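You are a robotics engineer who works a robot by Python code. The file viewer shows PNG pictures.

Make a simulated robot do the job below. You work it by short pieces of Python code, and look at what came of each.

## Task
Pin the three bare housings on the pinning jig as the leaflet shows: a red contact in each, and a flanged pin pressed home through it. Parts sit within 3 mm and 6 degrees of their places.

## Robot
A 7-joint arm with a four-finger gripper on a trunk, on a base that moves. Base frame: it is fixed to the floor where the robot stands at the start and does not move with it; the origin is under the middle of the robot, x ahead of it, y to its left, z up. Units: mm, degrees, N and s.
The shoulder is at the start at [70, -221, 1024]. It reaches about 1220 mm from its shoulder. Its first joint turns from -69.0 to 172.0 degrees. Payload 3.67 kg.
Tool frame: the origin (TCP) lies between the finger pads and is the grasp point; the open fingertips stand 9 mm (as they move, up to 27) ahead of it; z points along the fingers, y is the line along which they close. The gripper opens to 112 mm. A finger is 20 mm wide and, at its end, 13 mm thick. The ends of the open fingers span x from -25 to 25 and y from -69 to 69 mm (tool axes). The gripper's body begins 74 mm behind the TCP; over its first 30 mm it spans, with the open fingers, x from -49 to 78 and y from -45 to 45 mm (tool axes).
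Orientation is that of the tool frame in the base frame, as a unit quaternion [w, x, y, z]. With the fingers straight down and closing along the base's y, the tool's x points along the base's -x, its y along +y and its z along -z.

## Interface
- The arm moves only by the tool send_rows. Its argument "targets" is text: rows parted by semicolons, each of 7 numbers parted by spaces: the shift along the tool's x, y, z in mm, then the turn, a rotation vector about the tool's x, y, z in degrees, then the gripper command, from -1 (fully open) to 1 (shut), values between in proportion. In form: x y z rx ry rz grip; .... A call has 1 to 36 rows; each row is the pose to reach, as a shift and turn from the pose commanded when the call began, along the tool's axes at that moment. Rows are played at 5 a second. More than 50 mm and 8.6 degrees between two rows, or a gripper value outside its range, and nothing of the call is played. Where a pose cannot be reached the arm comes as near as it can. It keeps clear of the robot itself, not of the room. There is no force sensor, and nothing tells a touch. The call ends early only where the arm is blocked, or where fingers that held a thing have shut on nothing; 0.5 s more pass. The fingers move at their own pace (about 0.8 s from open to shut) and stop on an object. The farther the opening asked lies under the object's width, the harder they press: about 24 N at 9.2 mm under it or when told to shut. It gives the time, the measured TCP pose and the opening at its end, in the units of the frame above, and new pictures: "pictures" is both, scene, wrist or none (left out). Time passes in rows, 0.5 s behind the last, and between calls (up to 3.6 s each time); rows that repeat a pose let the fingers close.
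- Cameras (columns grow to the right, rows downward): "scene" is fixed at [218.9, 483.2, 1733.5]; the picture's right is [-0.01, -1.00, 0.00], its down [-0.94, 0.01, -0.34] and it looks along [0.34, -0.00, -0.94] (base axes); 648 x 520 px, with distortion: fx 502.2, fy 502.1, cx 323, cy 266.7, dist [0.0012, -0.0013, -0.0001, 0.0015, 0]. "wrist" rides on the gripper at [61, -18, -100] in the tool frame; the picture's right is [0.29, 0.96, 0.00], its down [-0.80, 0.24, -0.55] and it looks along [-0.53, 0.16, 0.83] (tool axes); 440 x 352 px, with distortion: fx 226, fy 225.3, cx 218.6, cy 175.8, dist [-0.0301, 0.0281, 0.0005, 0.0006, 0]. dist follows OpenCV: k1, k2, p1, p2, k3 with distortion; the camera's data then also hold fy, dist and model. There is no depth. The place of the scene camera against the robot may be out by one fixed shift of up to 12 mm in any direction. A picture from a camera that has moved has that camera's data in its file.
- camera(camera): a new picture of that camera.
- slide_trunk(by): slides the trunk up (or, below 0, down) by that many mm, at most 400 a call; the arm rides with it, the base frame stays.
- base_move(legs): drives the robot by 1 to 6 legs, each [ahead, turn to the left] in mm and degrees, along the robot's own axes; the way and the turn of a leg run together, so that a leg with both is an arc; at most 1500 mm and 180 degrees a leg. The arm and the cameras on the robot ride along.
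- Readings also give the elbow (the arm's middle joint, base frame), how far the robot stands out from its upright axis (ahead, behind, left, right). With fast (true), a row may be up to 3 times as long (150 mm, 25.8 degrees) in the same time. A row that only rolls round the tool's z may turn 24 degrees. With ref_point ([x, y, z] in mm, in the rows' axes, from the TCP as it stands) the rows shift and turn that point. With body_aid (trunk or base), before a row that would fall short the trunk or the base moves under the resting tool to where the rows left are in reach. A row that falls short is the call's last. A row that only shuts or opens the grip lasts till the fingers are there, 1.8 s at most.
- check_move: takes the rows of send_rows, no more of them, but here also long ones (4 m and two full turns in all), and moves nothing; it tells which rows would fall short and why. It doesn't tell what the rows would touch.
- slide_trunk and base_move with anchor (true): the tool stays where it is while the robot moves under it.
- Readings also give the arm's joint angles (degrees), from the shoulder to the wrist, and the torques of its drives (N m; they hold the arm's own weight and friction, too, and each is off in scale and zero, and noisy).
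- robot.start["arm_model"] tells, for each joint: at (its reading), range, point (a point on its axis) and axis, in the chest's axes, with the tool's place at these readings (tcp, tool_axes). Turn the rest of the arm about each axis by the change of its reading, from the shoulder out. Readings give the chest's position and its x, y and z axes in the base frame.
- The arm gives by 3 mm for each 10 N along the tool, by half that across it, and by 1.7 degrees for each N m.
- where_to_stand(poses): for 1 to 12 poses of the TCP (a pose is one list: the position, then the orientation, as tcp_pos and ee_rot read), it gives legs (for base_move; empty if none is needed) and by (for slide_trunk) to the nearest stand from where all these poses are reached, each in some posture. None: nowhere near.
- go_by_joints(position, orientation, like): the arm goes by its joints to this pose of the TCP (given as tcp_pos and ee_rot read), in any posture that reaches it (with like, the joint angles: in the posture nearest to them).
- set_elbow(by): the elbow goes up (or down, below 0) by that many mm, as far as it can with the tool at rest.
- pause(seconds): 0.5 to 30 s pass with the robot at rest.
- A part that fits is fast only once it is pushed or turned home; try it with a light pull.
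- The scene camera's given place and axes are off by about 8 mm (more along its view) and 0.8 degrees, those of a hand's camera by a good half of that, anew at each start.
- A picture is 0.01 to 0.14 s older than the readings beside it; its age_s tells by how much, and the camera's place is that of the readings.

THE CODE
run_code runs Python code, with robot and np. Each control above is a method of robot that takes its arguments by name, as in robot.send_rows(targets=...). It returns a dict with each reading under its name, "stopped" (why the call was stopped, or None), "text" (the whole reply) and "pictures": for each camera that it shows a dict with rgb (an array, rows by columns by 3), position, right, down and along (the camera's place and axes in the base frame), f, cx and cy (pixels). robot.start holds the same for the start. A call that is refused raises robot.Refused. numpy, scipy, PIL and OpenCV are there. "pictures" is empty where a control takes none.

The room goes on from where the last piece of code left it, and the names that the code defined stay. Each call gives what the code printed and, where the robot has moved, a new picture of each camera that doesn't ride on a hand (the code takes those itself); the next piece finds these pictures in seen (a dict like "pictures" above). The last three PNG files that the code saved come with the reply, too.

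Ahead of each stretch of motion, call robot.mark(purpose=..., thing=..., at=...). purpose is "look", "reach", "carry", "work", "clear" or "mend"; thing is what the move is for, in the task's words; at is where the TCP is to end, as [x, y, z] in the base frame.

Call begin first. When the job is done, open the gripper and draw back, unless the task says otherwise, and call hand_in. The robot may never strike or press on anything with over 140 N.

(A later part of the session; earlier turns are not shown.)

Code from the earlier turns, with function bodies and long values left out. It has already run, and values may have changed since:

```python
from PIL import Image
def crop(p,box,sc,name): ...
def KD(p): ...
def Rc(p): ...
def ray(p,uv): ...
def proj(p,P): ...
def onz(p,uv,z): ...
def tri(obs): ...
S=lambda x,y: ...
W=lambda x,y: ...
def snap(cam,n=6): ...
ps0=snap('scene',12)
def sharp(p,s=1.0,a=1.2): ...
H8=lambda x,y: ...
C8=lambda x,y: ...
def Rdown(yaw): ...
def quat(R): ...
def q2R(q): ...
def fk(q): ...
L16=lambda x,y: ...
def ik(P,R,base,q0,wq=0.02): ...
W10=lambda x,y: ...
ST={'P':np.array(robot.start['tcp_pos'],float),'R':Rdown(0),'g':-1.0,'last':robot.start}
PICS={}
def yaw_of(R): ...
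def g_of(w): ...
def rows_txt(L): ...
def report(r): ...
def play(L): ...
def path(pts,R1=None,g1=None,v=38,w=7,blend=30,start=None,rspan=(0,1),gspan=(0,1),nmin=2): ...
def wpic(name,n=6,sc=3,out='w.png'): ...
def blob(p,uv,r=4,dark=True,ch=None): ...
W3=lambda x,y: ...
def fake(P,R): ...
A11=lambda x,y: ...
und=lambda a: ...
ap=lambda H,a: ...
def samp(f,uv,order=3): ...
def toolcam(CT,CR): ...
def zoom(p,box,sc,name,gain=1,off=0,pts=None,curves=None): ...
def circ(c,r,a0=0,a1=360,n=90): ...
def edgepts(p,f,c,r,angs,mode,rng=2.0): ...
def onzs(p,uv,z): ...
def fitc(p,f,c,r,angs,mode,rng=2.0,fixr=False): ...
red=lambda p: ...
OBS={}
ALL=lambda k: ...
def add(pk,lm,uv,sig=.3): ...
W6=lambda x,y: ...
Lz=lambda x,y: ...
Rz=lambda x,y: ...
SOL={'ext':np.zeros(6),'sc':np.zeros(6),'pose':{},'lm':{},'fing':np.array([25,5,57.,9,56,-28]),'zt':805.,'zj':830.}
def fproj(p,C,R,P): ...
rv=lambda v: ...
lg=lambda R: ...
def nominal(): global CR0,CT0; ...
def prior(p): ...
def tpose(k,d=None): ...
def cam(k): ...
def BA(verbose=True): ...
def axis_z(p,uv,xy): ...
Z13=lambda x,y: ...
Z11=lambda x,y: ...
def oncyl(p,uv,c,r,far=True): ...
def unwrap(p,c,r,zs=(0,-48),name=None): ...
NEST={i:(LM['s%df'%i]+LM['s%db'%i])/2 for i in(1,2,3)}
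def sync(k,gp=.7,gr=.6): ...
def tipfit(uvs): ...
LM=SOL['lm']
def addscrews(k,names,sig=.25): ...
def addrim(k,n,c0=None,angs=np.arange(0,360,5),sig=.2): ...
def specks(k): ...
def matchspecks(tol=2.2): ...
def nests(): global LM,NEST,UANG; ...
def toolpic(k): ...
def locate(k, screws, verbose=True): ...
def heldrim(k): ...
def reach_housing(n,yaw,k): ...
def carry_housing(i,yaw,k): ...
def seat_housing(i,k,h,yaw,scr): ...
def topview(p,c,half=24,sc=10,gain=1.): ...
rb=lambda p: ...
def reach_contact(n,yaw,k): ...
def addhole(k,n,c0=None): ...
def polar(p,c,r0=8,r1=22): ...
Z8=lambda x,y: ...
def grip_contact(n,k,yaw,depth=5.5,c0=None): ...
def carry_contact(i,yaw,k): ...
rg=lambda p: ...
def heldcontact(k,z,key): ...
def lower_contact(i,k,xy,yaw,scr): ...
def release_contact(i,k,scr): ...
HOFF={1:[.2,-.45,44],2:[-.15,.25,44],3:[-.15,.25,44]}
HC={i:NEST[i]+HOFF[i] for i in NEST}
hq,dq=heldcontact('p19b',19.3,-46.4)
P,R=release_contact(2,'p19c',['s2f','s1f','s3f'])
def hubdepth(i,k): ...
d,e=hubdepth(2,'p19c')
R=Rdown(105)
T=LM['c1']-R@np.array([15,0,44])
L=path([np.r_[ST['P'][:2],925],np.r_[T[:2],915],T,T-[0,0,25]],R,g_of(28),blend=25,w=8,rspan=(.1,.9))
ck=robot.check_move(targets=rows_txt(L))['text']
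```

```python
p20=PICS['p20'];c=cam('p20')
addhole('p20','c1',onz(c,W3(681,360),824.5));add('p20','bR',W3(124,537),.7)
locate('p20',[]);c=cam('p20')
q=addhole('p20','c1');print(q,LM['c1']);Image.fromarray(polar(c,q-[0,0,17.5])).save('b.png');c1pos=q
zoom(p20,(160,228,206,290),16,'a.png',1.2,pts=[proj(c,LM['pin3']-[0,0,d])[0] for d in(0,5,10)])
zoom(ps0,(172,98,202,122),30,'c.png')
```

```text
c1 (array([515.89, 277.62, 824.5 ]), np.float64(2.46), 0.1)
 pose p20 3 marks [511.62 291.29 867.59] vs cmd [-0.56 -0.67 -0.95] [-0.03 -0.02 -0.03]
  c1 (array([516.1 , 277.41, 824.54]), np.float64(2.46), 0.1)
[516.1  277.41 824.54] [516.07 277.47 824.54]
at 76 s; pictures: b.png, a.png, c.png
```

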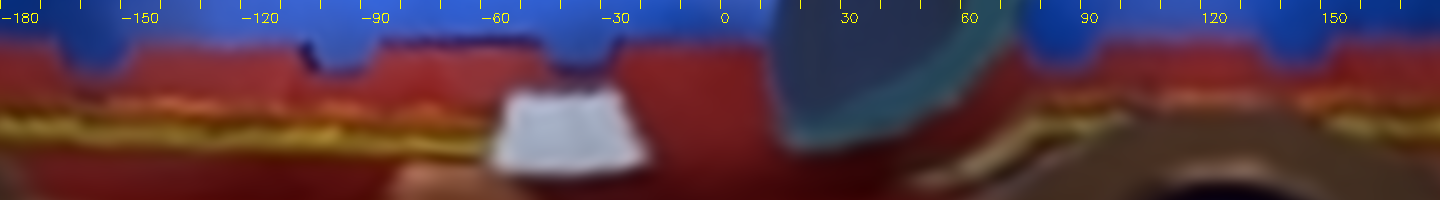

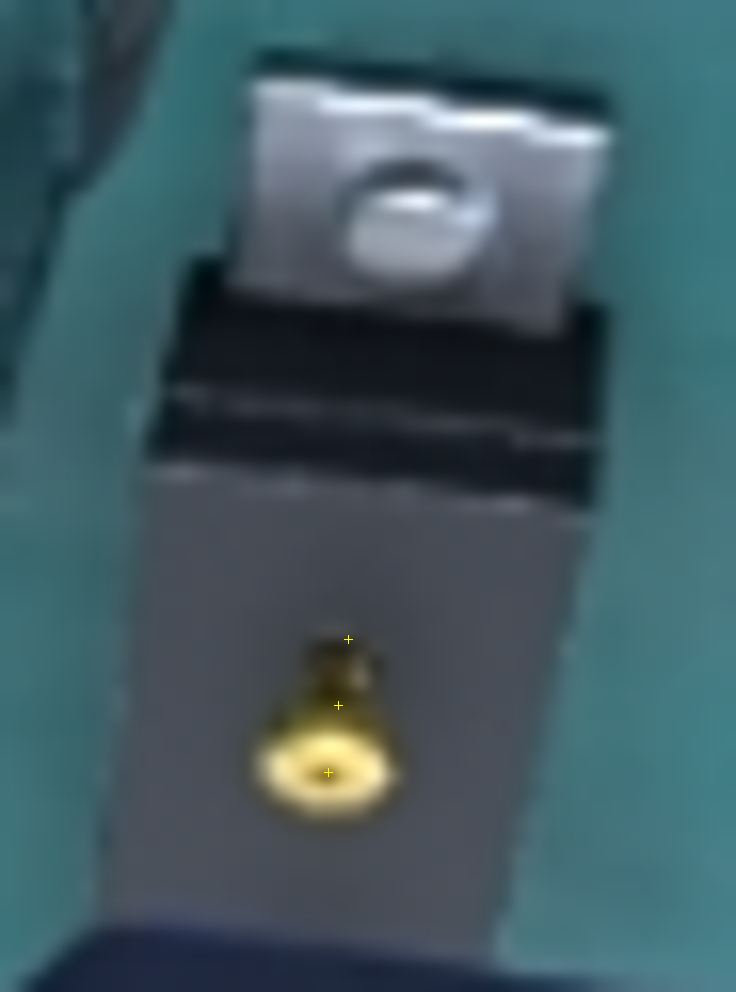

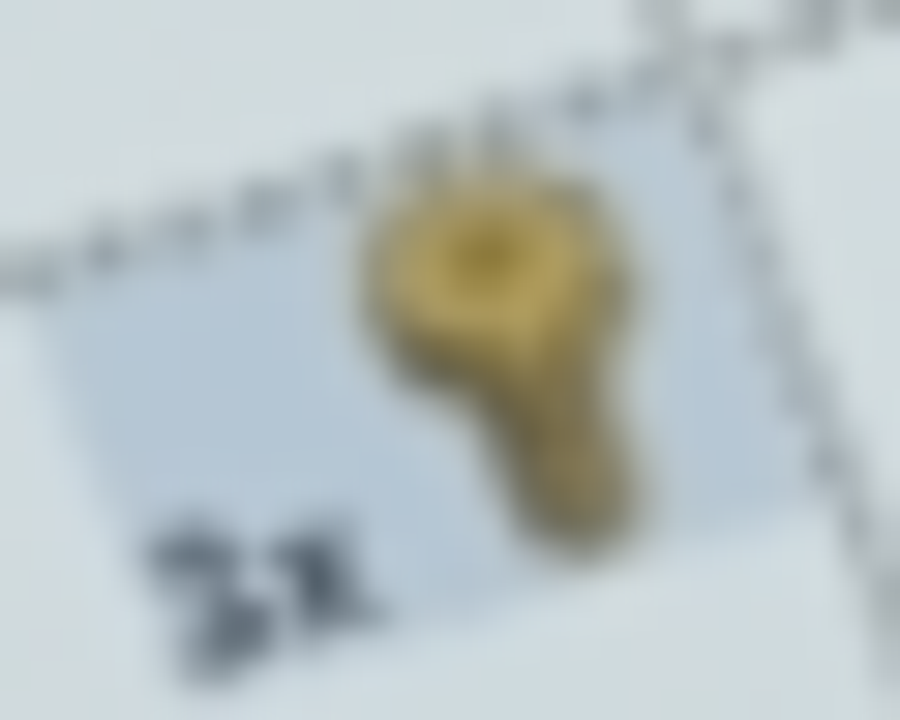

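```python
add('p20','pin3',(160+325/16-.5,228+772/16-.5),.3)
if grip_contact('c1','p20',105,depth=4.5):
    zc=np.mean([tpose(k)[0][2] for k in('p20b','p20c')])-LM['c1'][2];print('hub z',zc)
    carry_contact(3,11.2,'p21')
    P,R=locate('p21',['s2f','s1f','s3f']);hq,dq=heldcontact('p21',zc,-39.3);print(P+R@hq-HC[3])
    Image.fromarray(polar(cam('p21'),P+R@(hq+[-.3,0,17.5]))).save('b.png')
```

```text
sync [-0.56 -0.67 -0.95] [-0.03 -0.02 -0.03]
t 76.4 tcp [513.2, 293.0, 846.4] cmd [512.2 292.  845.8] yaw 105.1 rot err [ 0.09 -0.07  0.11] w 28.0 stopped None
   q [146.0, 59.8, 31.6, 135.2, -76.2, -68.4, 13.7] tau [20.84, -22.0, 10.77, -4.66, -0.05, 0.18, 0.34] chest [1.1, -0.1, 1022.7]
(array([15.57,  0.82, 20.3 ]), np.float64(2.38), 0.08)
t 77.5 tcp [512.8, 292.7, 846.8] cmd [512.2 292.  845.8] yaw 105.1 rot err [0.07 0.09 0.11] w 14.5 stopped None
   q [146.0, 59.9, 31.6, 135.2, -76.2, -68.4, 13.7] tau [19.69, -22.97, 10.44, -5.28, -0.16, 0.18, 0.36] chest [1.0, -0.1, 1022.7]
hub z 21.673244816747
t 81.8 tcp [614.1, 466.2, 919.6] cmd [614.4 463.5 920. ] yaw 11.1 rot err [-0.11 -0.01 -0.06] w 14.5 stopped None
   q [142.7, 39.7, 30.0, 106.6, -55.6, -64.4, 86.1] tau [29.39, -15.64, 10.98, -12.95, 0.0, 0.15, 0.31] chest [0.9, 0.0, 1023.0]
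  s2f [0.28 0.8 ] 2.34 0.05
Traceback (most recent call last):
  File "code45", line 6, in <module>
    P,R=locate('p21',['s2f','s1f','s3f']);hq,dq=heldcontact('p21',zc,-39.3);print(P+R@hq-HC[3])
        ~~~~~~^^^^^^^^^^^^^^^^^^^^^^^^^^^
  File "code26", line 4, in locate
    addscrews(k,screws);p=PICS[k];uvs=specks(k);TL=[l for l in SOL['lm'] if l[0]=='t']
    ~~~~~~~~~^^^^^^^^^^
  File "code22", line 7, in addscrews
    q=fitc(c,c['f32'].mean(2),onz(c,blob(c,uv,max(3,3.6*226/((P-c['position'])@c['along']))),P[2]),2.2,np.arange(0,360,15),'up',1.3)
                                    ~~~~^^^^^^^^^^^^^^^^^^^^^^^^^^^^^^^^^^^^^^^^^^^^^^^^^^^^
  File "code9", line 8, in blob
    ys,xs=np.mgrid[max(0,y0-R_):min(f.shape[0],y0+R_+1),max(0,x0-R_):min(f.shape[1],x0+R_+1)]
          ~~~~~~~~^^^^^^^^^^^^^^^^^^^^^^^^^^^^^^^^^^^^^^^^^^^^^^^^^^^^^^^^^^^^^^^^^^^^^^^^^^^
ValueError: negative dimensions are not allowed
at 82 s; pictures: scene, w.png, a.png
```

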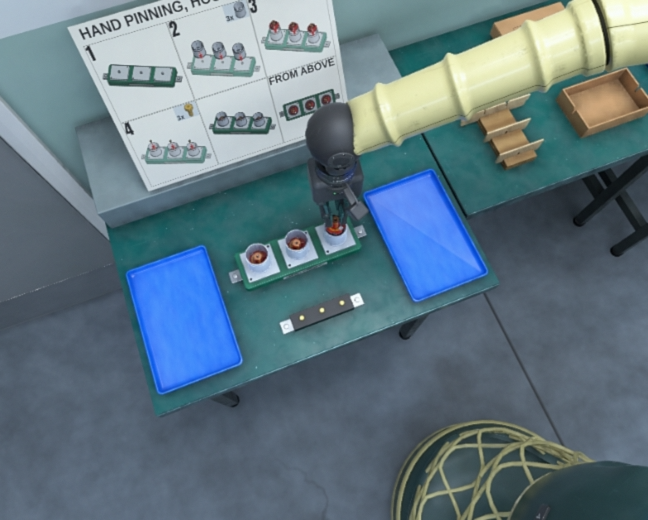

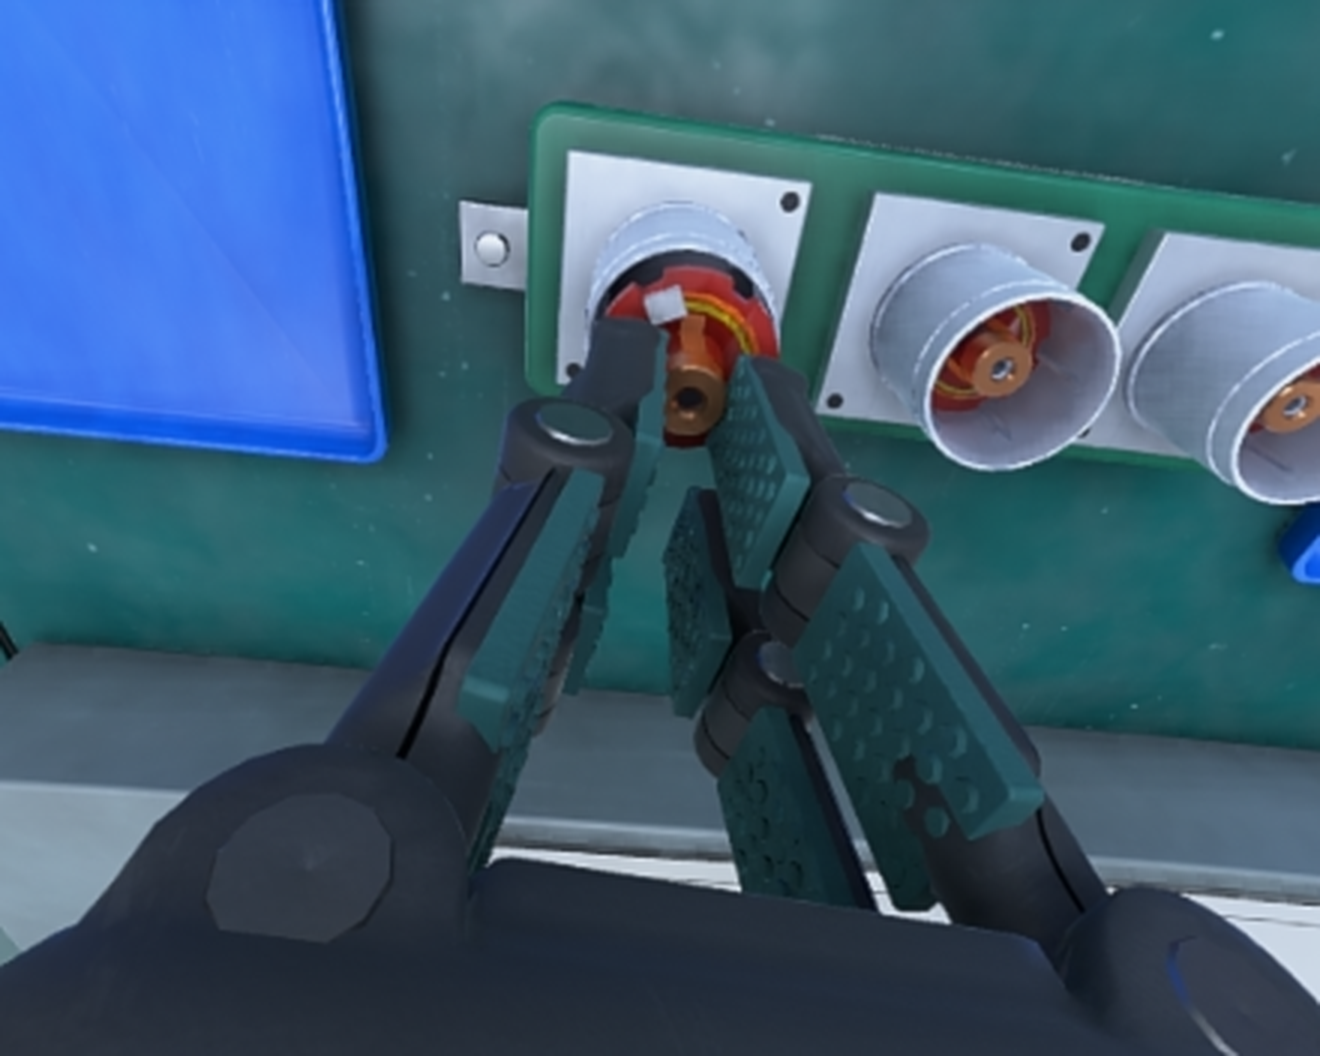

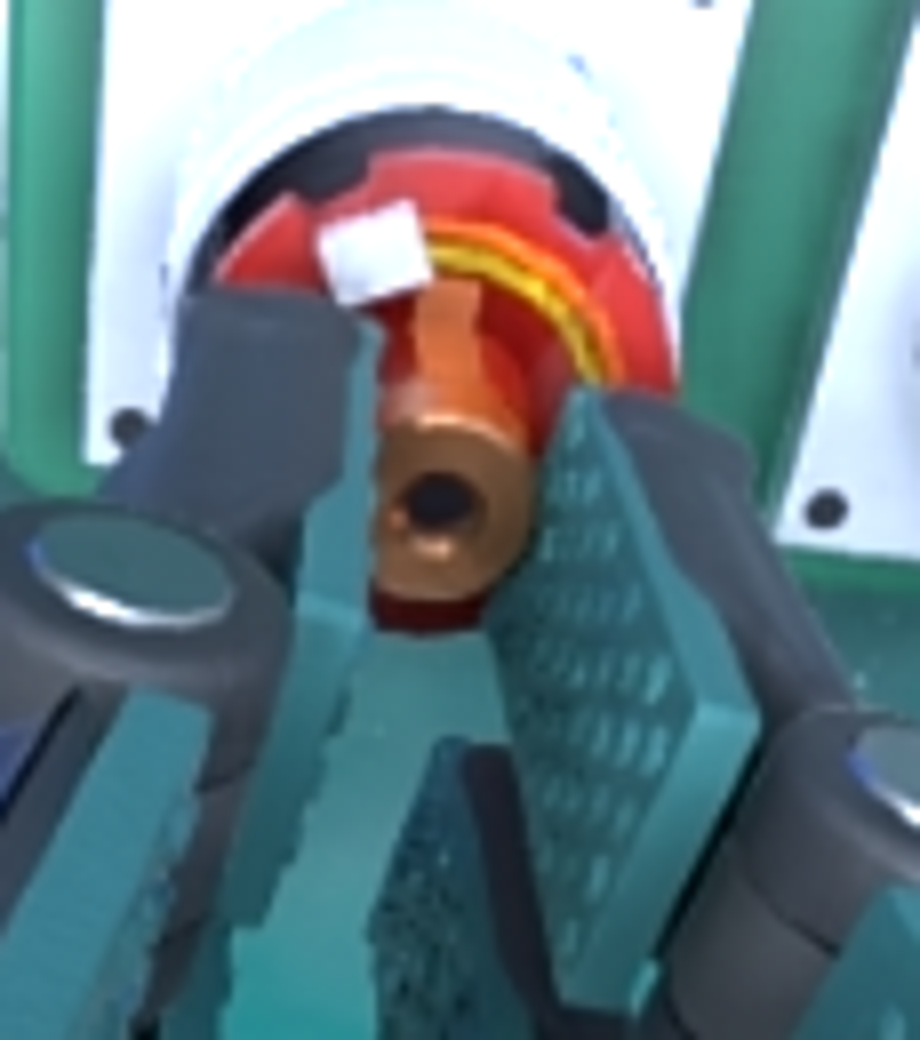

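```python
addrim('p21','H2',HC[2])
P,R=locate('p21',['s2f','s2b','s3f']);hq,dq=heldcontact('p21',21.3,-39.3);print(P+R@hq-HC[3])
Image.fromarray(polar(cam('p21'),P+R@(hq+[-.3,0,17.5]))).save('b.png')
```

```text
H2 (array([572.21, 534.65, 870.72]), np.float64(20.77), 0.06)
  s2f [0.28 0.8 ] 2.34 0.05
  s2b [0.45 0.51] 2.35 0.06
  s3f [0.54 0.96] 2.37 0.06
 pose p21 17 marks [614.49 464.93 920.33] vs cmd [0.07 1.48 0.31] [-0.13  0.01 -0.09]
hole (array([15.37,  0.05, 21.3 ]), np.float64(2.54), 0.15) disc (array([14.96,  0.19, 38.8 ]), np.float64(20.09), 0.05) [15.84 -0.01]
[-0.16  1.18 28.32]
at 82 s; pictures: b.png
```

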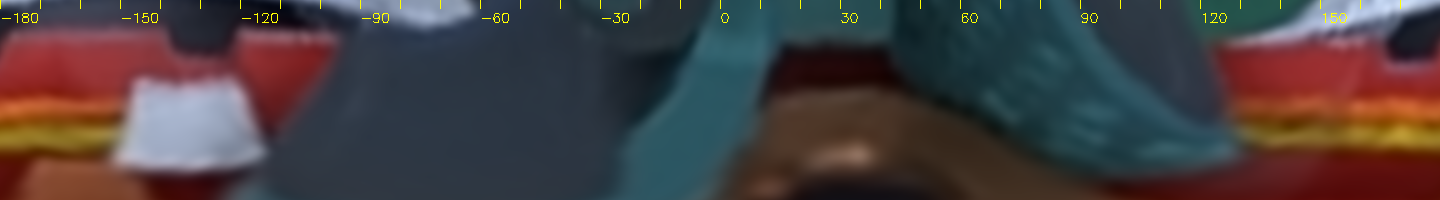

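```python
P,R=lower_contact(3,'p21',(15.15,.1),11.3,['s2f','s3f']);hq2,dq=heldcontact('p21b',21.3,-39.3);e=P+R@hq2-HC[3];print(e)
if np.linalg.norm(hq2-hq)<.6 and e[2]<7.6:
    P,R=release_contact(3,'p21c',['s2f','s3f']);hubdepth(3,'p21c');sync('p21c',.6,.6)
```

```text
sync [0.07 1.48 0.31] [-0.13  0.01 -0.09]
t 83.4 tcp [614.4, 463.1, 897.7] cmd [614.4 463.7 897.9] yaw 11.1 rot err [-0.11 -0.01 -0.16] w 14.5 stopped None
   q [141.7, 39.4, 28.9, 107.4, -56.5, -62.1, 86.6] tau [29.17, -15.92, 10.02, -11.14, 0.05, 0.13, 0.39] chest [0.8, -0.2, 1023.0]
  s2f [-0.67  1.21] 2.38 0.06
  s3f [-0.26  1.24] 2.42 0.06
 pose p21b 21 marks [614.3  462.58 898.63] vs cmd [-0.13 -1.08  0.71] [-0.07  0.07 -0.22]
hole (array([15.38,  0.06, 21.3 ]), np.float64(2.55), 0.14) disc (array([15.87,  3.6 , 38.8 ]), np.float64(17.99), 0.33) [14.5   3.69]
[-0.38 -1.13  6.63]
t 83.9 tcp [614.2, 462.8, 899.1] cmd [614.4 463.7 897.9] yaw 11.1 rot err [-0.11 -0.01 -0.16] w 27.9 stopped None
   q [141.7, 39.5, 28.9, 107.4, -56.4, -62.2, 86.5] tau [28.93, -14.76, 10.48, -11.47, 0.0, 0.13, 0.38] chest [0.8, -0.2, 1023.0]
  s2f [-0.24 -0.25] 2.35 0.05
  s3f [-0.07 -0.16] 2.44 0.05
 pose p21c 17 marks [614.41 462.2  899.34] vs cmd [-0.02 -1.46  1.42] [ 0.02  0.03 -0.19]
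(array([599.81, 459.7 , 860.22]), np.float64(7.2), 0.18) [  0.59  -0.86 -11.55]
sync [-0.02 -1.46  1.42] [ 0.02  0.03 -0.19]
at 84 s; pictures: scene, a.png
```

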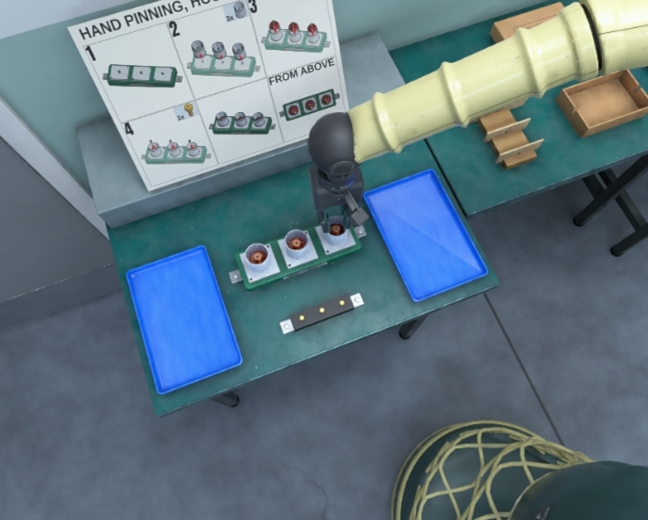

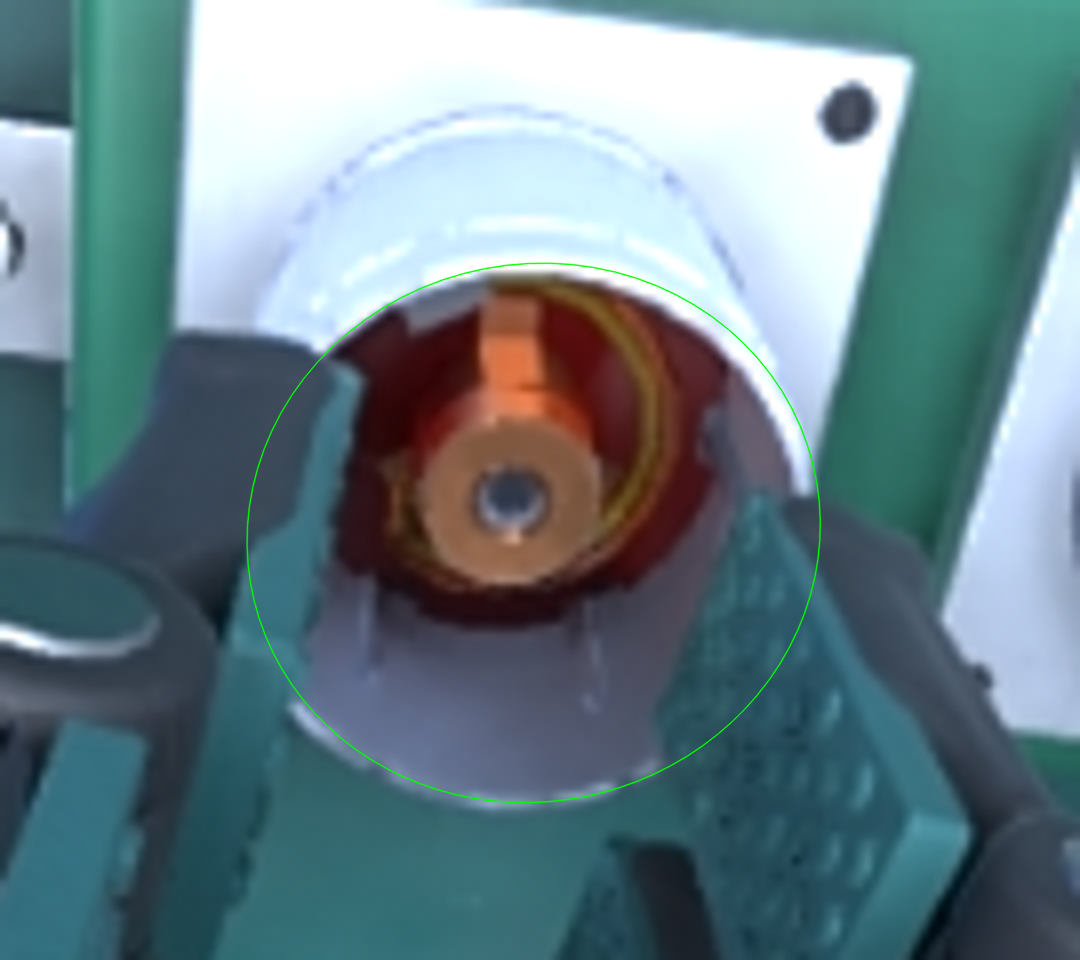

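```python
tc=cam('tool')
def boxcur(h,zt,s,th=13,xs=(5,25),ups=(0,5,10)):
    return [proj(tc,[[xs[0],s*h,zt-u],[xs[1],s*h,zt-u],[xs[1],s*(h+th),zt-u],[xs[0],s*(h+th),zt-u],[xs[0],s*h,zt-u]]) for u in ups]
def gam(k): return {'f32':255*(PICS[k]['f32']/255)**.6}
A=zoom(gam('p16c'),(185,95,285,175),12,'a.png',1.2,30,curves=boxcur(7.2,26.4,1)+boxcur(7.2,26.4,-1))
A=zoom(gam('p4'),(285,145,385,235),12,'b.png',1.2,30,curves=boxcur(56,9,1)+boxcur(56,9,1,xs=(-25,-5)))
A=zoom(gam('p4'),(50,75,130,165),12,'c.png',1.2,30,curves=boxcur(56,9,-1))
def onx(uv,x):
    o,d=ray(tc,uv);return o+d*(x-o[0])/d[0]
for x in(25,24,23,22): print(x,[onx(Z8(*a),x) for a in [(195,290),(165,430),(300,287),(750,450),(755,500),(680,405)]])
```

```text
25 [array([ 25.  , -19.82,  21.44]), array([ 25.  , -19.65,  -3.  ]), array([ 25.  , -12.94,  28.51]), array([25. , 19.2, 22. ]), array([25.  , 17.65, 12.44]), array([25.  , 14.9 , 27.28])]
24 [array([ 24.  , -19.8 ,  24.58]), array([ 24.  , -19.63,  -0.52]), array([ 24.  , -12.74,  31.84]), array([24.  , 20.26, 25.16]), array([24.  , 18.67, 15.34]), array([24.  , 15.85, 30.58])]
23 [array([ 23.  , -19.79,  27.72]), array([ 23.  , -19.61,   1.97]), array([ 23.  , -12.54,  35.18]), array([23.  , 21.33, 28.31]), array([23.  , 19.7 , 18.24]), array([23.  , 16.79, 33.88])]
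22 [array([ 22.  , -19.78,  30.86]), array([ 22.  , -19.59,   4.45]), array([ 22.  , -12.34,  38.51]), array([22.  , 22.39, 31.47]), array([22.  , 20.72, 21.14]), array([22.  , 17.74, 37.18])]
at 84 s; pictures: a.png, b.png, c.png
```

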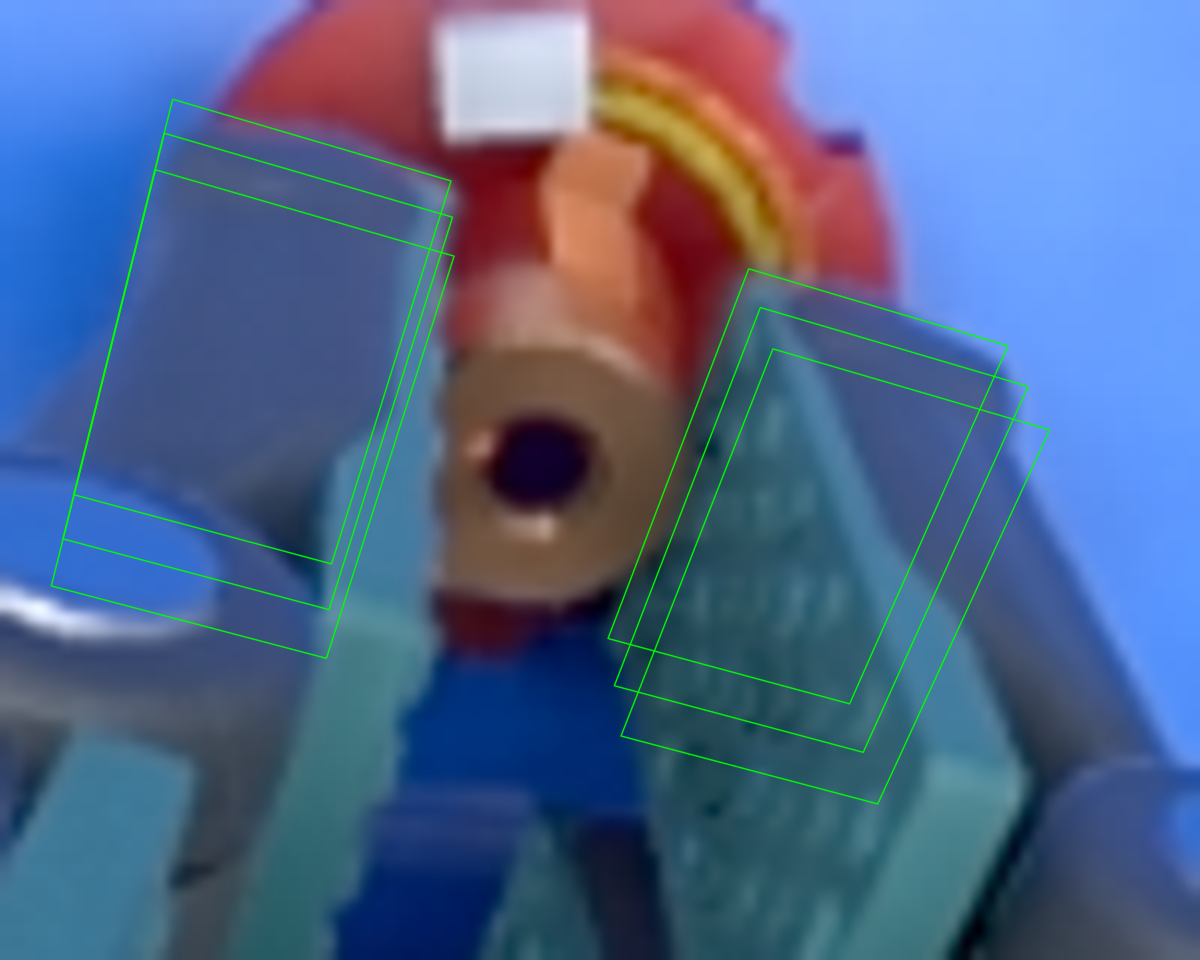

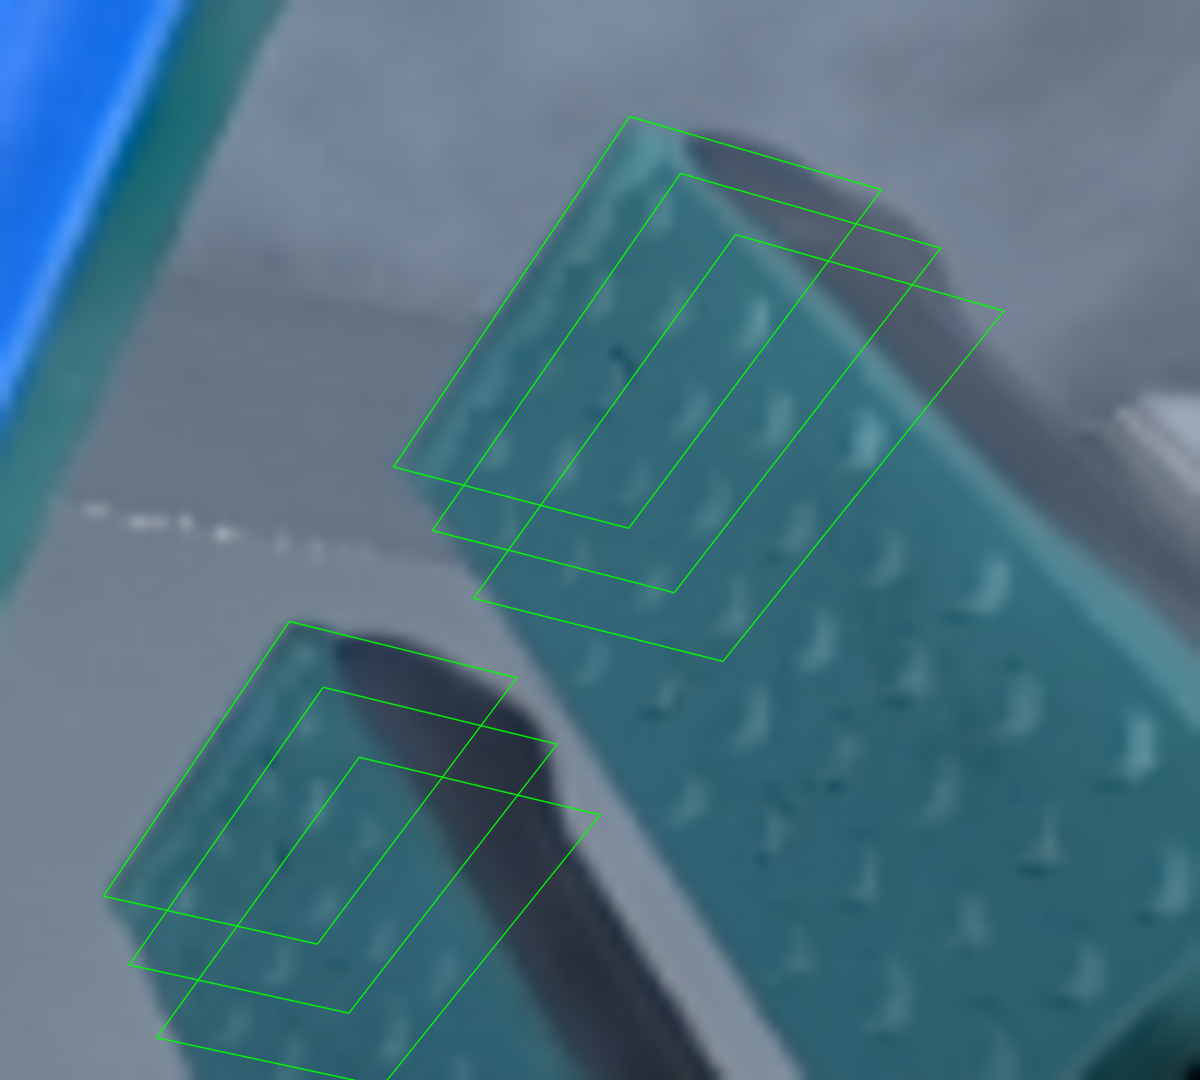

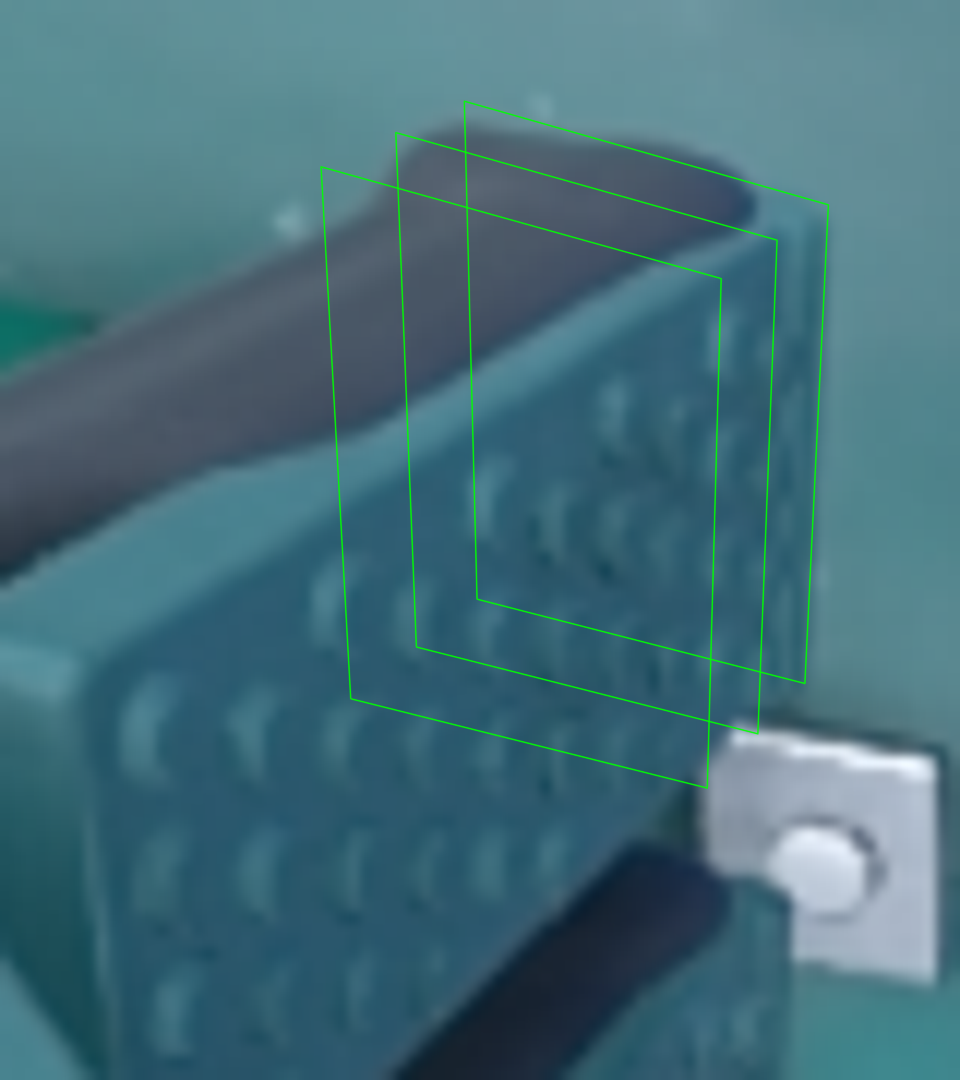

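```python
def Rtilt(yaw,th): return Rdown(yaw)@rv([0,-th,0])   # th>0: the +x edge of the fingers is lowest
tipz=lambda w:28.6-52.96+np.sqrt(53**2-(w/2-16)**2)
def fingerpts(w,rc=1.2):
    out=[];h=w/2
    for x0,x1 in((4.8,25.3),(-25.3,-4.8)):
        X,Y=np.meshgrid(np.linspace(x0,x1,42),np.linspace(0,13,27));X,Y=X.ravel(),Y.ravel()
        dx=np.maximum(np.maximum(x0+rc-X,X-x1+rc),0);dy=np.maximum(Y-13+rc,0);ok=np.hypot(dx,dy)<=rc+.05;edge=ok&((dx>0)|(dy>0))
        for s in(-1,1):
            out.append(np.c_[X[ok],s*(h+Y[ok]),np.full(ok.sum(),tipz(w))])
            for u in np.arange(1,20,1.): out.append(np.c_[X[edge],s*(h+Y[edge]),np.full(edge.sum(),tipz(w)-u)])
    return np.vstack(out)
def clearance(F,th,ref,dip):
    Q=(F-ref)@Rtilt(0,th).T-[0,0,dip];r=np.hypot(Q[:,0],Q[:,1]);dr=np.abs(r-20.9)-.8;dz=Q[:,2]
    return np.min(np.where(dz>0,np.hypot(np.maximum(dr,0),dz),np.maximum(dr,dz)))
print(Rtilt(0,15))
for w in(8,10):
    F=fingerpts(w)
    for th in(10,15,20,25,30):
        print(w,th,[ (dip,)+max((round(float(clearance(F,th,[x,0,tipz(8)],dip)),1),float(x)) for x in np.arange(13,23,.5)) for dip in(2,3,4,5,6,8)])
F=fingerpts(0)
for th in(0,5,10,15,20,25,30): print('shut',th,[(dip,)+max((round(float(clearance(F,th,[x,0,tipz(0)],dip)),1),float(x)) for x in np.arange(13,24,.5)) for dip in(7,8,9,10)])
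```

```text
[[-0.97  0.    0.26]
 [ 0.    1.    0.  ]
 [-0.26  0.   -0.97]]
8 10 [(2, 0.6, 15.5), (3, 0.5, 15.5), (4, -0.2, 17.0), (5, -0.2, 17.0), (6, -0.2, 17.0), (8, -0.4, 17.5)]
8 15 [(2, 0.8, 22.5), (3, 0.5, 16.0), (4, 0.5, 16.0), (5, 0.4, 16.0), (6, -0.3, 17.5), (8, -0.3, 17.5)]
8 20 [(2, 1.5, 22.5), (3, 0.7, 22.5), (4, 0.3, 16.5), (5, 0.3, 16.5), (6, 0.2, 16.5), (8, -0.4, 18.0)]
8 25 [(2, 2.1, 22.5), (3, 1.5, 22.5), (4, 0.7, 22.5), (5, 0.2, 17.0), (6, 0.1, 17.5), (8, -0.1, 17.5)]
8 30 [(2, 2.5, 22.5), (3, 2.0, 22.5), (4, 1.4, 22.5), (5, 0.8, 22.5), (6, 0.1, 22.5), (8, -0.2, 18.5)]
10 10 [(2, -0.3, 15.5), (3, -0.3, 15.5), (4, -0.6, 16.0), (5, -0.6, 16.0), (6, -0.7, 16.0), (8, -0.8, 22.5)]
10 15 [(2, 0.2, 22.5), (3, -0.4, 22.5), (4, -0.4, 16.0), (5, -0.4, 16.0), (6, -0.7, 16.5), (8, -0.8, 22.5)]
10 20 [(2, 0.8, 22.5), (3, 0.1, 22.5), (4, -0.5, 22.5), (5, -0.5, 16.0), (6, -0.6, 16.5), (8, -0.8, 22.5)]
10 25 [(2, 1.2, 22.5), (3, 0.6, 22.5), (4, 0.0, 22.5), (5, -0.5, 22.5), (6, -0.7, 17.0), (8, -0.8, 22.5)]
10 30 [(2, 1.6, 22.5), (3, 1.1, 22.5), (4, 0.6, 22.5), (5, 0.0, 22.5), (6, -0.4, 22.5), (8, -0.8, 22.5)]
shut 0 [(7, 1.6, 18.5), (8, 1.6, 18.5), (9, 1.6, 18.5), (10, 1.6, 18.5)]
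shut 5 [(7, 1.5, 19.0), (8, 1.5, 19.0), (9, 1.4, 19.0), (10, 1.3, 19.0)]
shut 10 [(7, 1.3, 19.5), (8, 1.3, 19.5), (9, 1.3, 19.5), (10, 1.2, 19.5)]
shut 15 [(7, 1.5, 19.5), (8, 1.3, 19.5), (9, 1.1, 20.0), (10, 1.1, 20.0)]
shut 20 [(7, 1.7, 19.5), (8, 1.4, 20.0), (9, 1.3, 20.0), (10, 1.1, 20.5)]
shut 25 [(7, 2.7, 18.5), (8, 2.1, 19.5), (9, 1.7, 20.0), (10, 1.4, 20.5)]
shut 30 [(7, 3.0, 18.5), (8, 2.8, 19.0), (9, 2.6, 19.0), (10, 2.2, 20.0)]
at 84 s; pictures: none, as the robot has not moved
```

```python
TH=41
q0=np.array(ST['last']['joint angles'])
for yaw in(10,20,35):
    R=Rtilt(yaw,TH)
    for n,X in [('pin3',LM['pin3']),('pin1',LM['pin1']),('H3',HC[3]),('H1',HC[1])]:
        q,e,el=ik(X-R@[23,0,25],R,(0,0,59.7,1023),q0);print(yaw,n,q.round(0),round(e,1),el.round(0))
R=Rtilt(20,TH);T=LM['pin3']+[0,0,12]-R@[24,0,27]
L=path([ST['P']+[0,0,25],np.r_[T[:2],915],T],R,g_of(18),rspan=(.15,.95));print(robot.check_move(targets=rows_txt(L))['text'],T)
for P_,R_,_ in L: print((P_+R_@[25,0,28]).round(0),(P_+R_@[78,0,-74]).round(0),(P_+R_@[95,-18,-95]).round(0),(P_+R_@[-25,0,28]).round(0))
```

```text
10 pin3 [140.  18.  34. 131. -97. -69. 146.] 0.0 [ 520.  178. 1388.]
10 pin1 [139.   8.  35. 121. -90. -65. 143.] 0.0 [ 455.  235. 1394.]
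10 H3 [ 145.   28.   27.  123. -100.  -66.  129.] 0.0 [ 575.   89. 1385.]
10 H1 [139.  10.  29. 106. -86. -61. 126.] 0.0 [ 474.  226. 1389.]
20 pin3 [ 138.   23.   37.  133. -106.  -70.  141.] 0.0 [ 561.  153. 1366.]
20 pin1 [ 137.   14.   38.  124. -100.  -66.  139.] 0.0 [ 501.  215. 1377.]
20 H3 [ 144.   34.   29.  126. -107.  -65.  122.] 0.0 [ 607.   56. 1363.]
20 H1 [138.  15.  31. 110. -95. -59. 121.] 0.0 [ 509.  201. 1381.]
35 pin3 [ 136.   32.   39.  137. -117.  -69.  129.] 0.0 [ 614.  111. 1332.]
35 pin1 [ 134.   22.   41.  128. -112.  -66.  130.] 0.0 [ 562.  181. 1348.]
35 H3 [ 144.   42.   31.  128. -115.  -61.  110.] 0.0 [ 647.    4. 1326.]
35 H1 [ 137.   23.   35.  113. -105.  -55.  112.] 0.0 [ 563.  162. 1359.]
every row is in reach [464.91 450.39 872.11]
[590. 458. 875.] [538. 448. 977.] [525. 427. 998.] [639. 468. 875.]
[588. 458. 888.] [536. 448. 990.] [ 523.  427. 1011.] [637. 468. 888.]
[569. 456. 893.] [513. 444. 993.] [ 499.  423. 1013.] [618. 466. 895.]
[548. 455. 890.] [482. 439. 983.] [ 467.  416. 1001.] [596. 466. 897.]
[527. 453. 886.] [452. 433. 971.] [436. 410. 987.] [574. 465. 899.]
[506. 452. 883.] [424. 427. 959.] [406. 404. 973.] [551. 464. 901.]
[486. 451. 880.] [396. 422. 947.] [378. 398. 957.] [528. 463. 903.]
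[467. 450. 873.] [372. 417. 928.] [353. 392. 936.] [506. 463. 900.]
[463. 450. 852.] [364. 414. 898.] [345. 389. 904.] [500. 463. 884.]
[464. 450. 839.] [364. 414. 881.] [345. 388. 886.] [500. 463. 872.]
[464. 450. 835.] [364. 414. 877.] [345. 388. 881.] [500. 463. 867.]
at 84 s; pictures: scene
```

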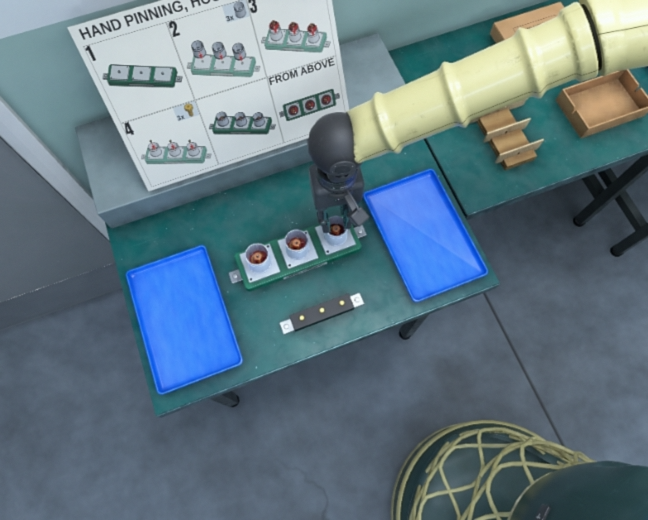

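```python
CP=np.array([25,0,27.2]);RP=Rtilt(20,TH);FW=np.array([np.cos(np.radians(20)),np.sin(np.radians(20)),0]);LF=np.cross([0,0,1],FW);UP=np.array([0,0,1.]);BAS=np.array([FW,LF,UP])
def corner(): return ST['P']+ST['R']@CP
def cpath(pts,R1=None,g1=None,**kw): return [(P-R@CP,R,g) for P,R,g in path(pts,R1,g1,start=(corner(),ST['R'],ST['g']),**kw)]
T=LM['pin3']+[0,0,10]
robot.mark(purpose='reach',thing='flanged pin',at=(T-[0,0,14]-RP@CP).tolist())
play(cpath([corner()+[0,0,28],np.r_[T[:2],880],T],RP,g_of(17),v=32,rspan=(.15,.9),gspan=(.2,.7)))
p=wpic('p22',n=14);zoom(p,(185,85,275,165),12,'a.png',1.4)
```

```text
t 86.4 tcp [466.0, 449.7, 870.2] cmd [465.5 450.6 870.9] yaw 20.0 rot err [-0.05  0.33  0.05] w 16.9 stopped None
   q [148.5, 9.4, 25.7, 133.4, -100.4, -52.9, 143.5] tau [26.49, 3.25, 3.6, -10.11, -0.55, -0.48, 0.32] chest [-0.7, 0.5, 1023.5]
at 86 s; pictures: scene, w.png, a.png
```

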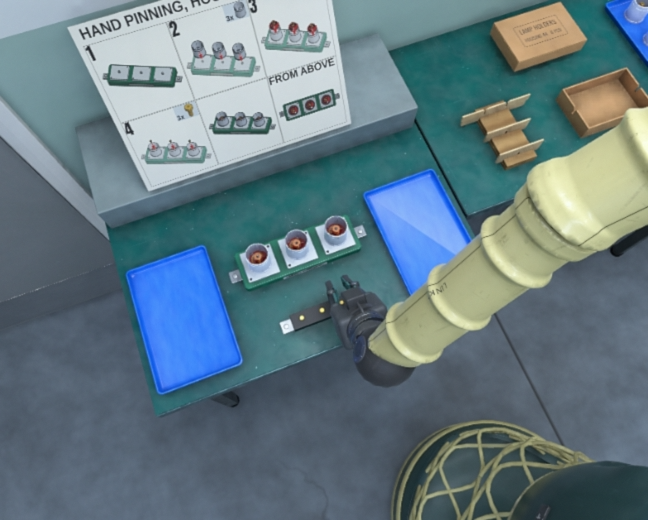

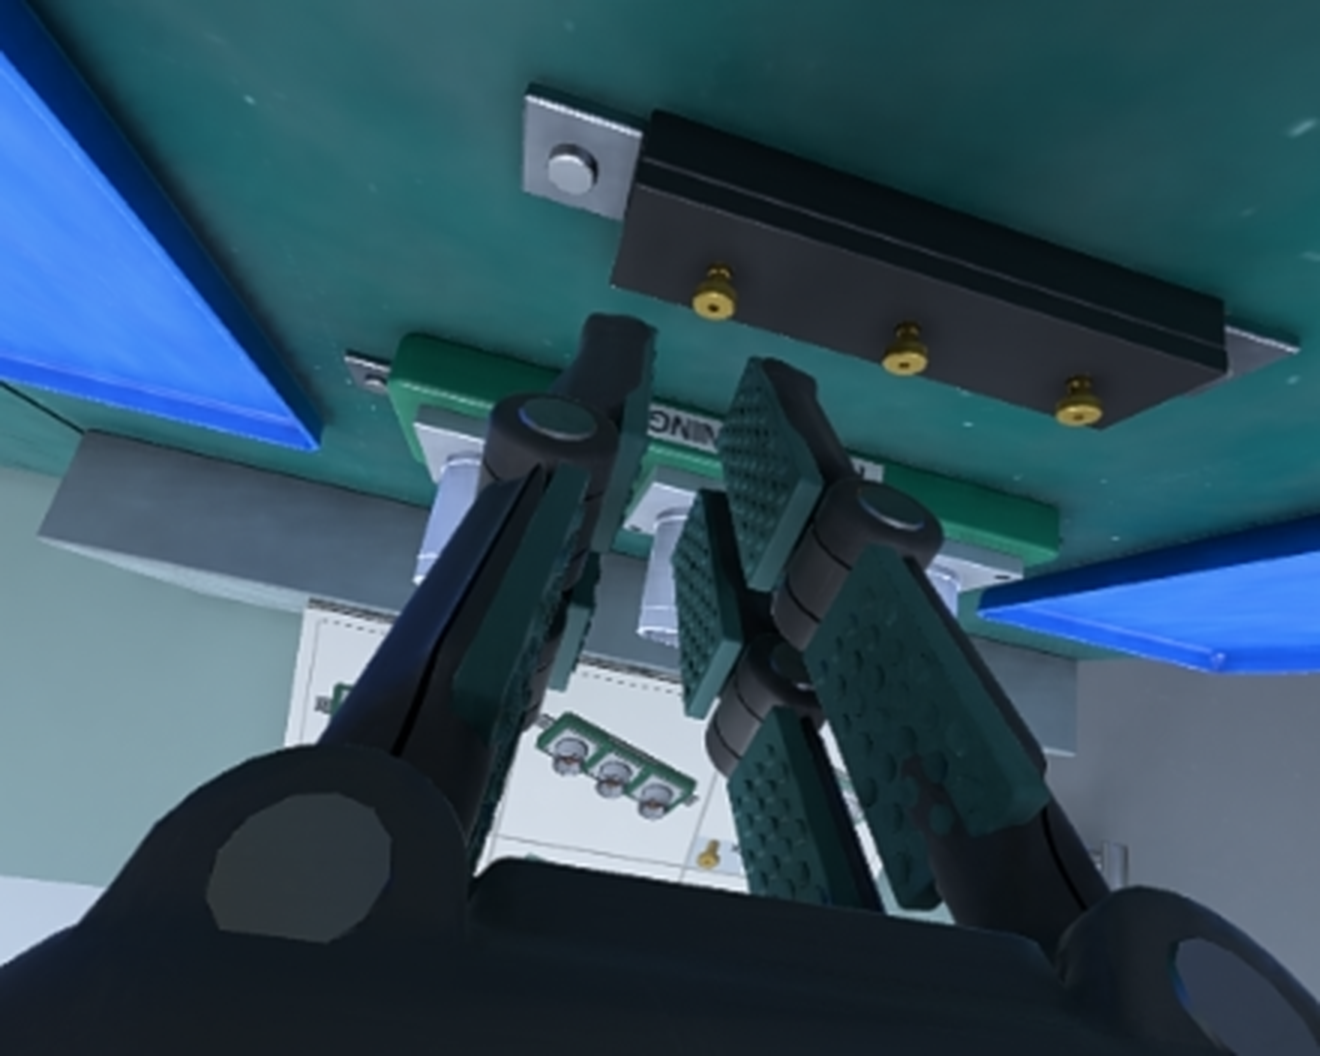

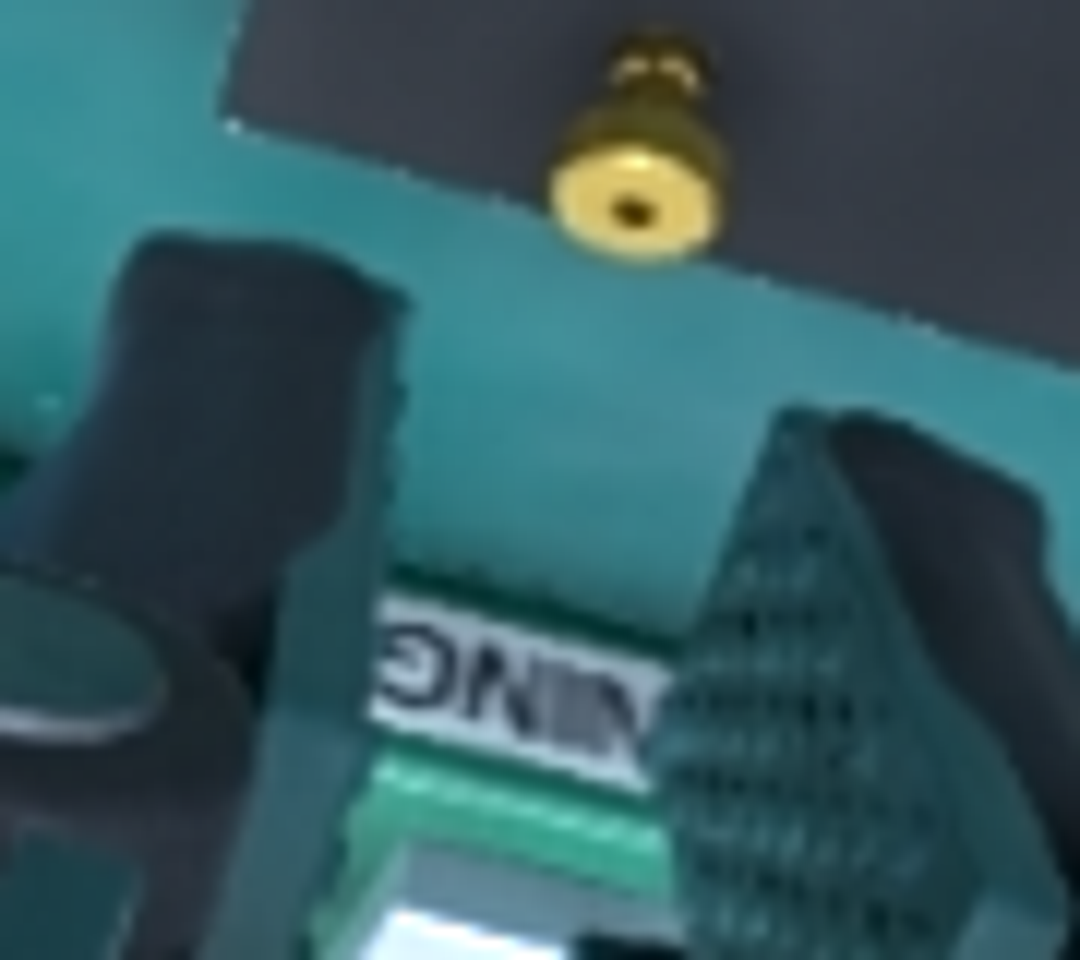

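```python
p22=PICS['p22'];c=cam('p22')
def addpin(k,n,c0=None,angs=np.arange(0,360,10)):
    c=cam(k);q=fitc(c,red(c),SOL['lm'][n] if c0 is None else c0,3.9,angs,'down',1.5);add(k,n,proj(c,q[0])[0],.2);print(' ',n,q[:3]);return q[0]
for n,uv in [('pin3',W3(714,306)),('pin2',W3(904,362)),('pin1',W3(1079,413))]: addpin('p22',n,onz(c,uv,824))
add('p22','pbR',W3(573,175),.5);add('p20','pbR',(160+415/16-.5,228+240/16-.5),.5);add('s','pbR',S(865,489),.5);add('p0','pbR',W6(910,243),.6)
locate('p22',[])
for o in [o for o in OBS if o[0] in('p19b','p21b','p17b')]: del OBS[o]
for o in [('p8', 't11'),('p8', 't27'),('p8', 't28'),('p13', 't25'),('p15c', 't38'),('p21','H2')]: OBS.pop(o,None)
BA();nests();c=cam('p22')
P,R=tpose('p22');print('corner-pin',BAS@(P+R@CP-LM['pin3']),P-ST['P'],lg(R@ST['R'].T))
cv=[proj(c,circ(LM[n]-[0,0,d],r)) for n in('pin3','pin2') for d,r in[(0,4),(3,4),(8,2.2)]]
zoom(gam('p22'),(222,80,318,132),15,'a.png',1.4,40,curves=cv);zoom(gam('p22'),(222,80,318,132),15,'b.png',1.4,40)
```

```text
pin3 (array([467.15, 451.4 , 824.  ]), np.float64(4.09), 0.12)
  pin2 (array([452.79, 489.69, 824.  ]), np.float64(4.17), 0.11)
  pin1 (array([438.21, 527.73, 824.  ]), np.float64(4.21), 0.13)
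 pose p22 5 marks [465.2  449.8  868.95] vs cmd [-0.3  -0.8  -1.97] [-0.01  0.32  0.09]
chi2 369.7 dof 652 ext [ 0.91 -2.13  3.33 -0.27 -0.64  0.13] +- [0.24 0.16 0.56 0.04 0.05 0.04] 
sc [-2.14  0.76  0.84  0.18  0.45  0.36] fing [ 25.13   5.08  56.36   8.47  57.26 -36.39] zt,zj [799.6  827.74] [0.56 0.56]
bad {('p13', 't33'): [-0.2, -1.3], ('p13', 't36'): [1.1, -0.5], ('p19', 't11'): [0.0, 1.4], ('p19', 't24'): [0.0, 1.4], ('p19c', 't38'): [0.2, 1.4]}
p3 [ 0.62  0.39 -0.07  0.03 -0.11 -0.04] vs cmd [-1.42  2.11 -0.22] [ 0.07  0.07 -0.11]
p4 [ 0.32  0.2   0.51  0.06 -0.08 -0.02] vs cmd [-1.5   1.28  1.83] [0.31 0.31 0.18]
p5 [ 0.26  0.14  0.28  0.01 -0.08  0.06] vs cmd [ 0.6   0.96 -0.82] [-0.01 -0.34  0.21]
p6 [ 0.02 -0.16  0.24  0.02 -0.06  0.01] vs cmd [-0.14  0.14  1.76] [ 0.13 -0.   -0.12]
p8 [-0.08 -0.04  0.1   0.03 -0.01 -0.05] vs cmd [ 0.56 -0.82  1.74] [-0.15  0.17  0.12]
p9 [-0.17 -0.13  0.18  0.    0.09  0.06] vs cmd [-0.03  0.65 -0.45] [ 0.35 -0.31 -0.31]
s3f [566.02 475.61 827.75] [0.21 0.18 0.57]
s3b [633.   445.3  827.75] [0.29 0.26 0.57]
s2f [538.44 548.65 827.74] [0.22 0.19 0.56]
s2b [605.52 518.28 827.74] [0.26 0.25 0.57]
s1f [510.9  621.7  827.72] [0.24 0.22 0.56]
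s1b [577.95 591.34 827.75] [0.25 0.23 0.57]
c1 [516.03 277.3  825.35] [0.36 0.32 0.66]
c2 [629.89 249.95 825.3 ] [0.27 0.27 0.66]
c3 [689.78 318.78 825.33] [0.31 0.25 0.67]
pin3 [464.58 449.88 825.26] [0.33 0.33 0.58]
pin2 [450.5  487.56 825.24] [0.33 0.4  0.58]
pin1 [436.21 525.04 825.21] [0.31 0.47 0.58]
bR [618.5  409.83 806.13] [0.3  0.33 0.67]
bL [524.81 656.94 806.06] [0.45 0.36 0.68]
hC [415.18 733.79 847.19] [0.34 0.34 0.68]
hA [531.23 740.41 847.21] [0.39 0.26 0.67]
hB [495.16 805.04 847.17] [0.36 0.36 0.66]
H3 [599.44 460.82 871.3 ] [0.6  0.36 1.08]
H2 [571.95 533.75 871.32] [0.58 0.32 1.07]
pbR [475.55 420.16 806.12] [0.47 0.42 0.71]
corner-pin [-0.51 -0.57  7.85] [-0.04 -1.02 -0.89] [-0.09  0.31  0.1 ]
at 86 s; pictures: a.png, b.png
```

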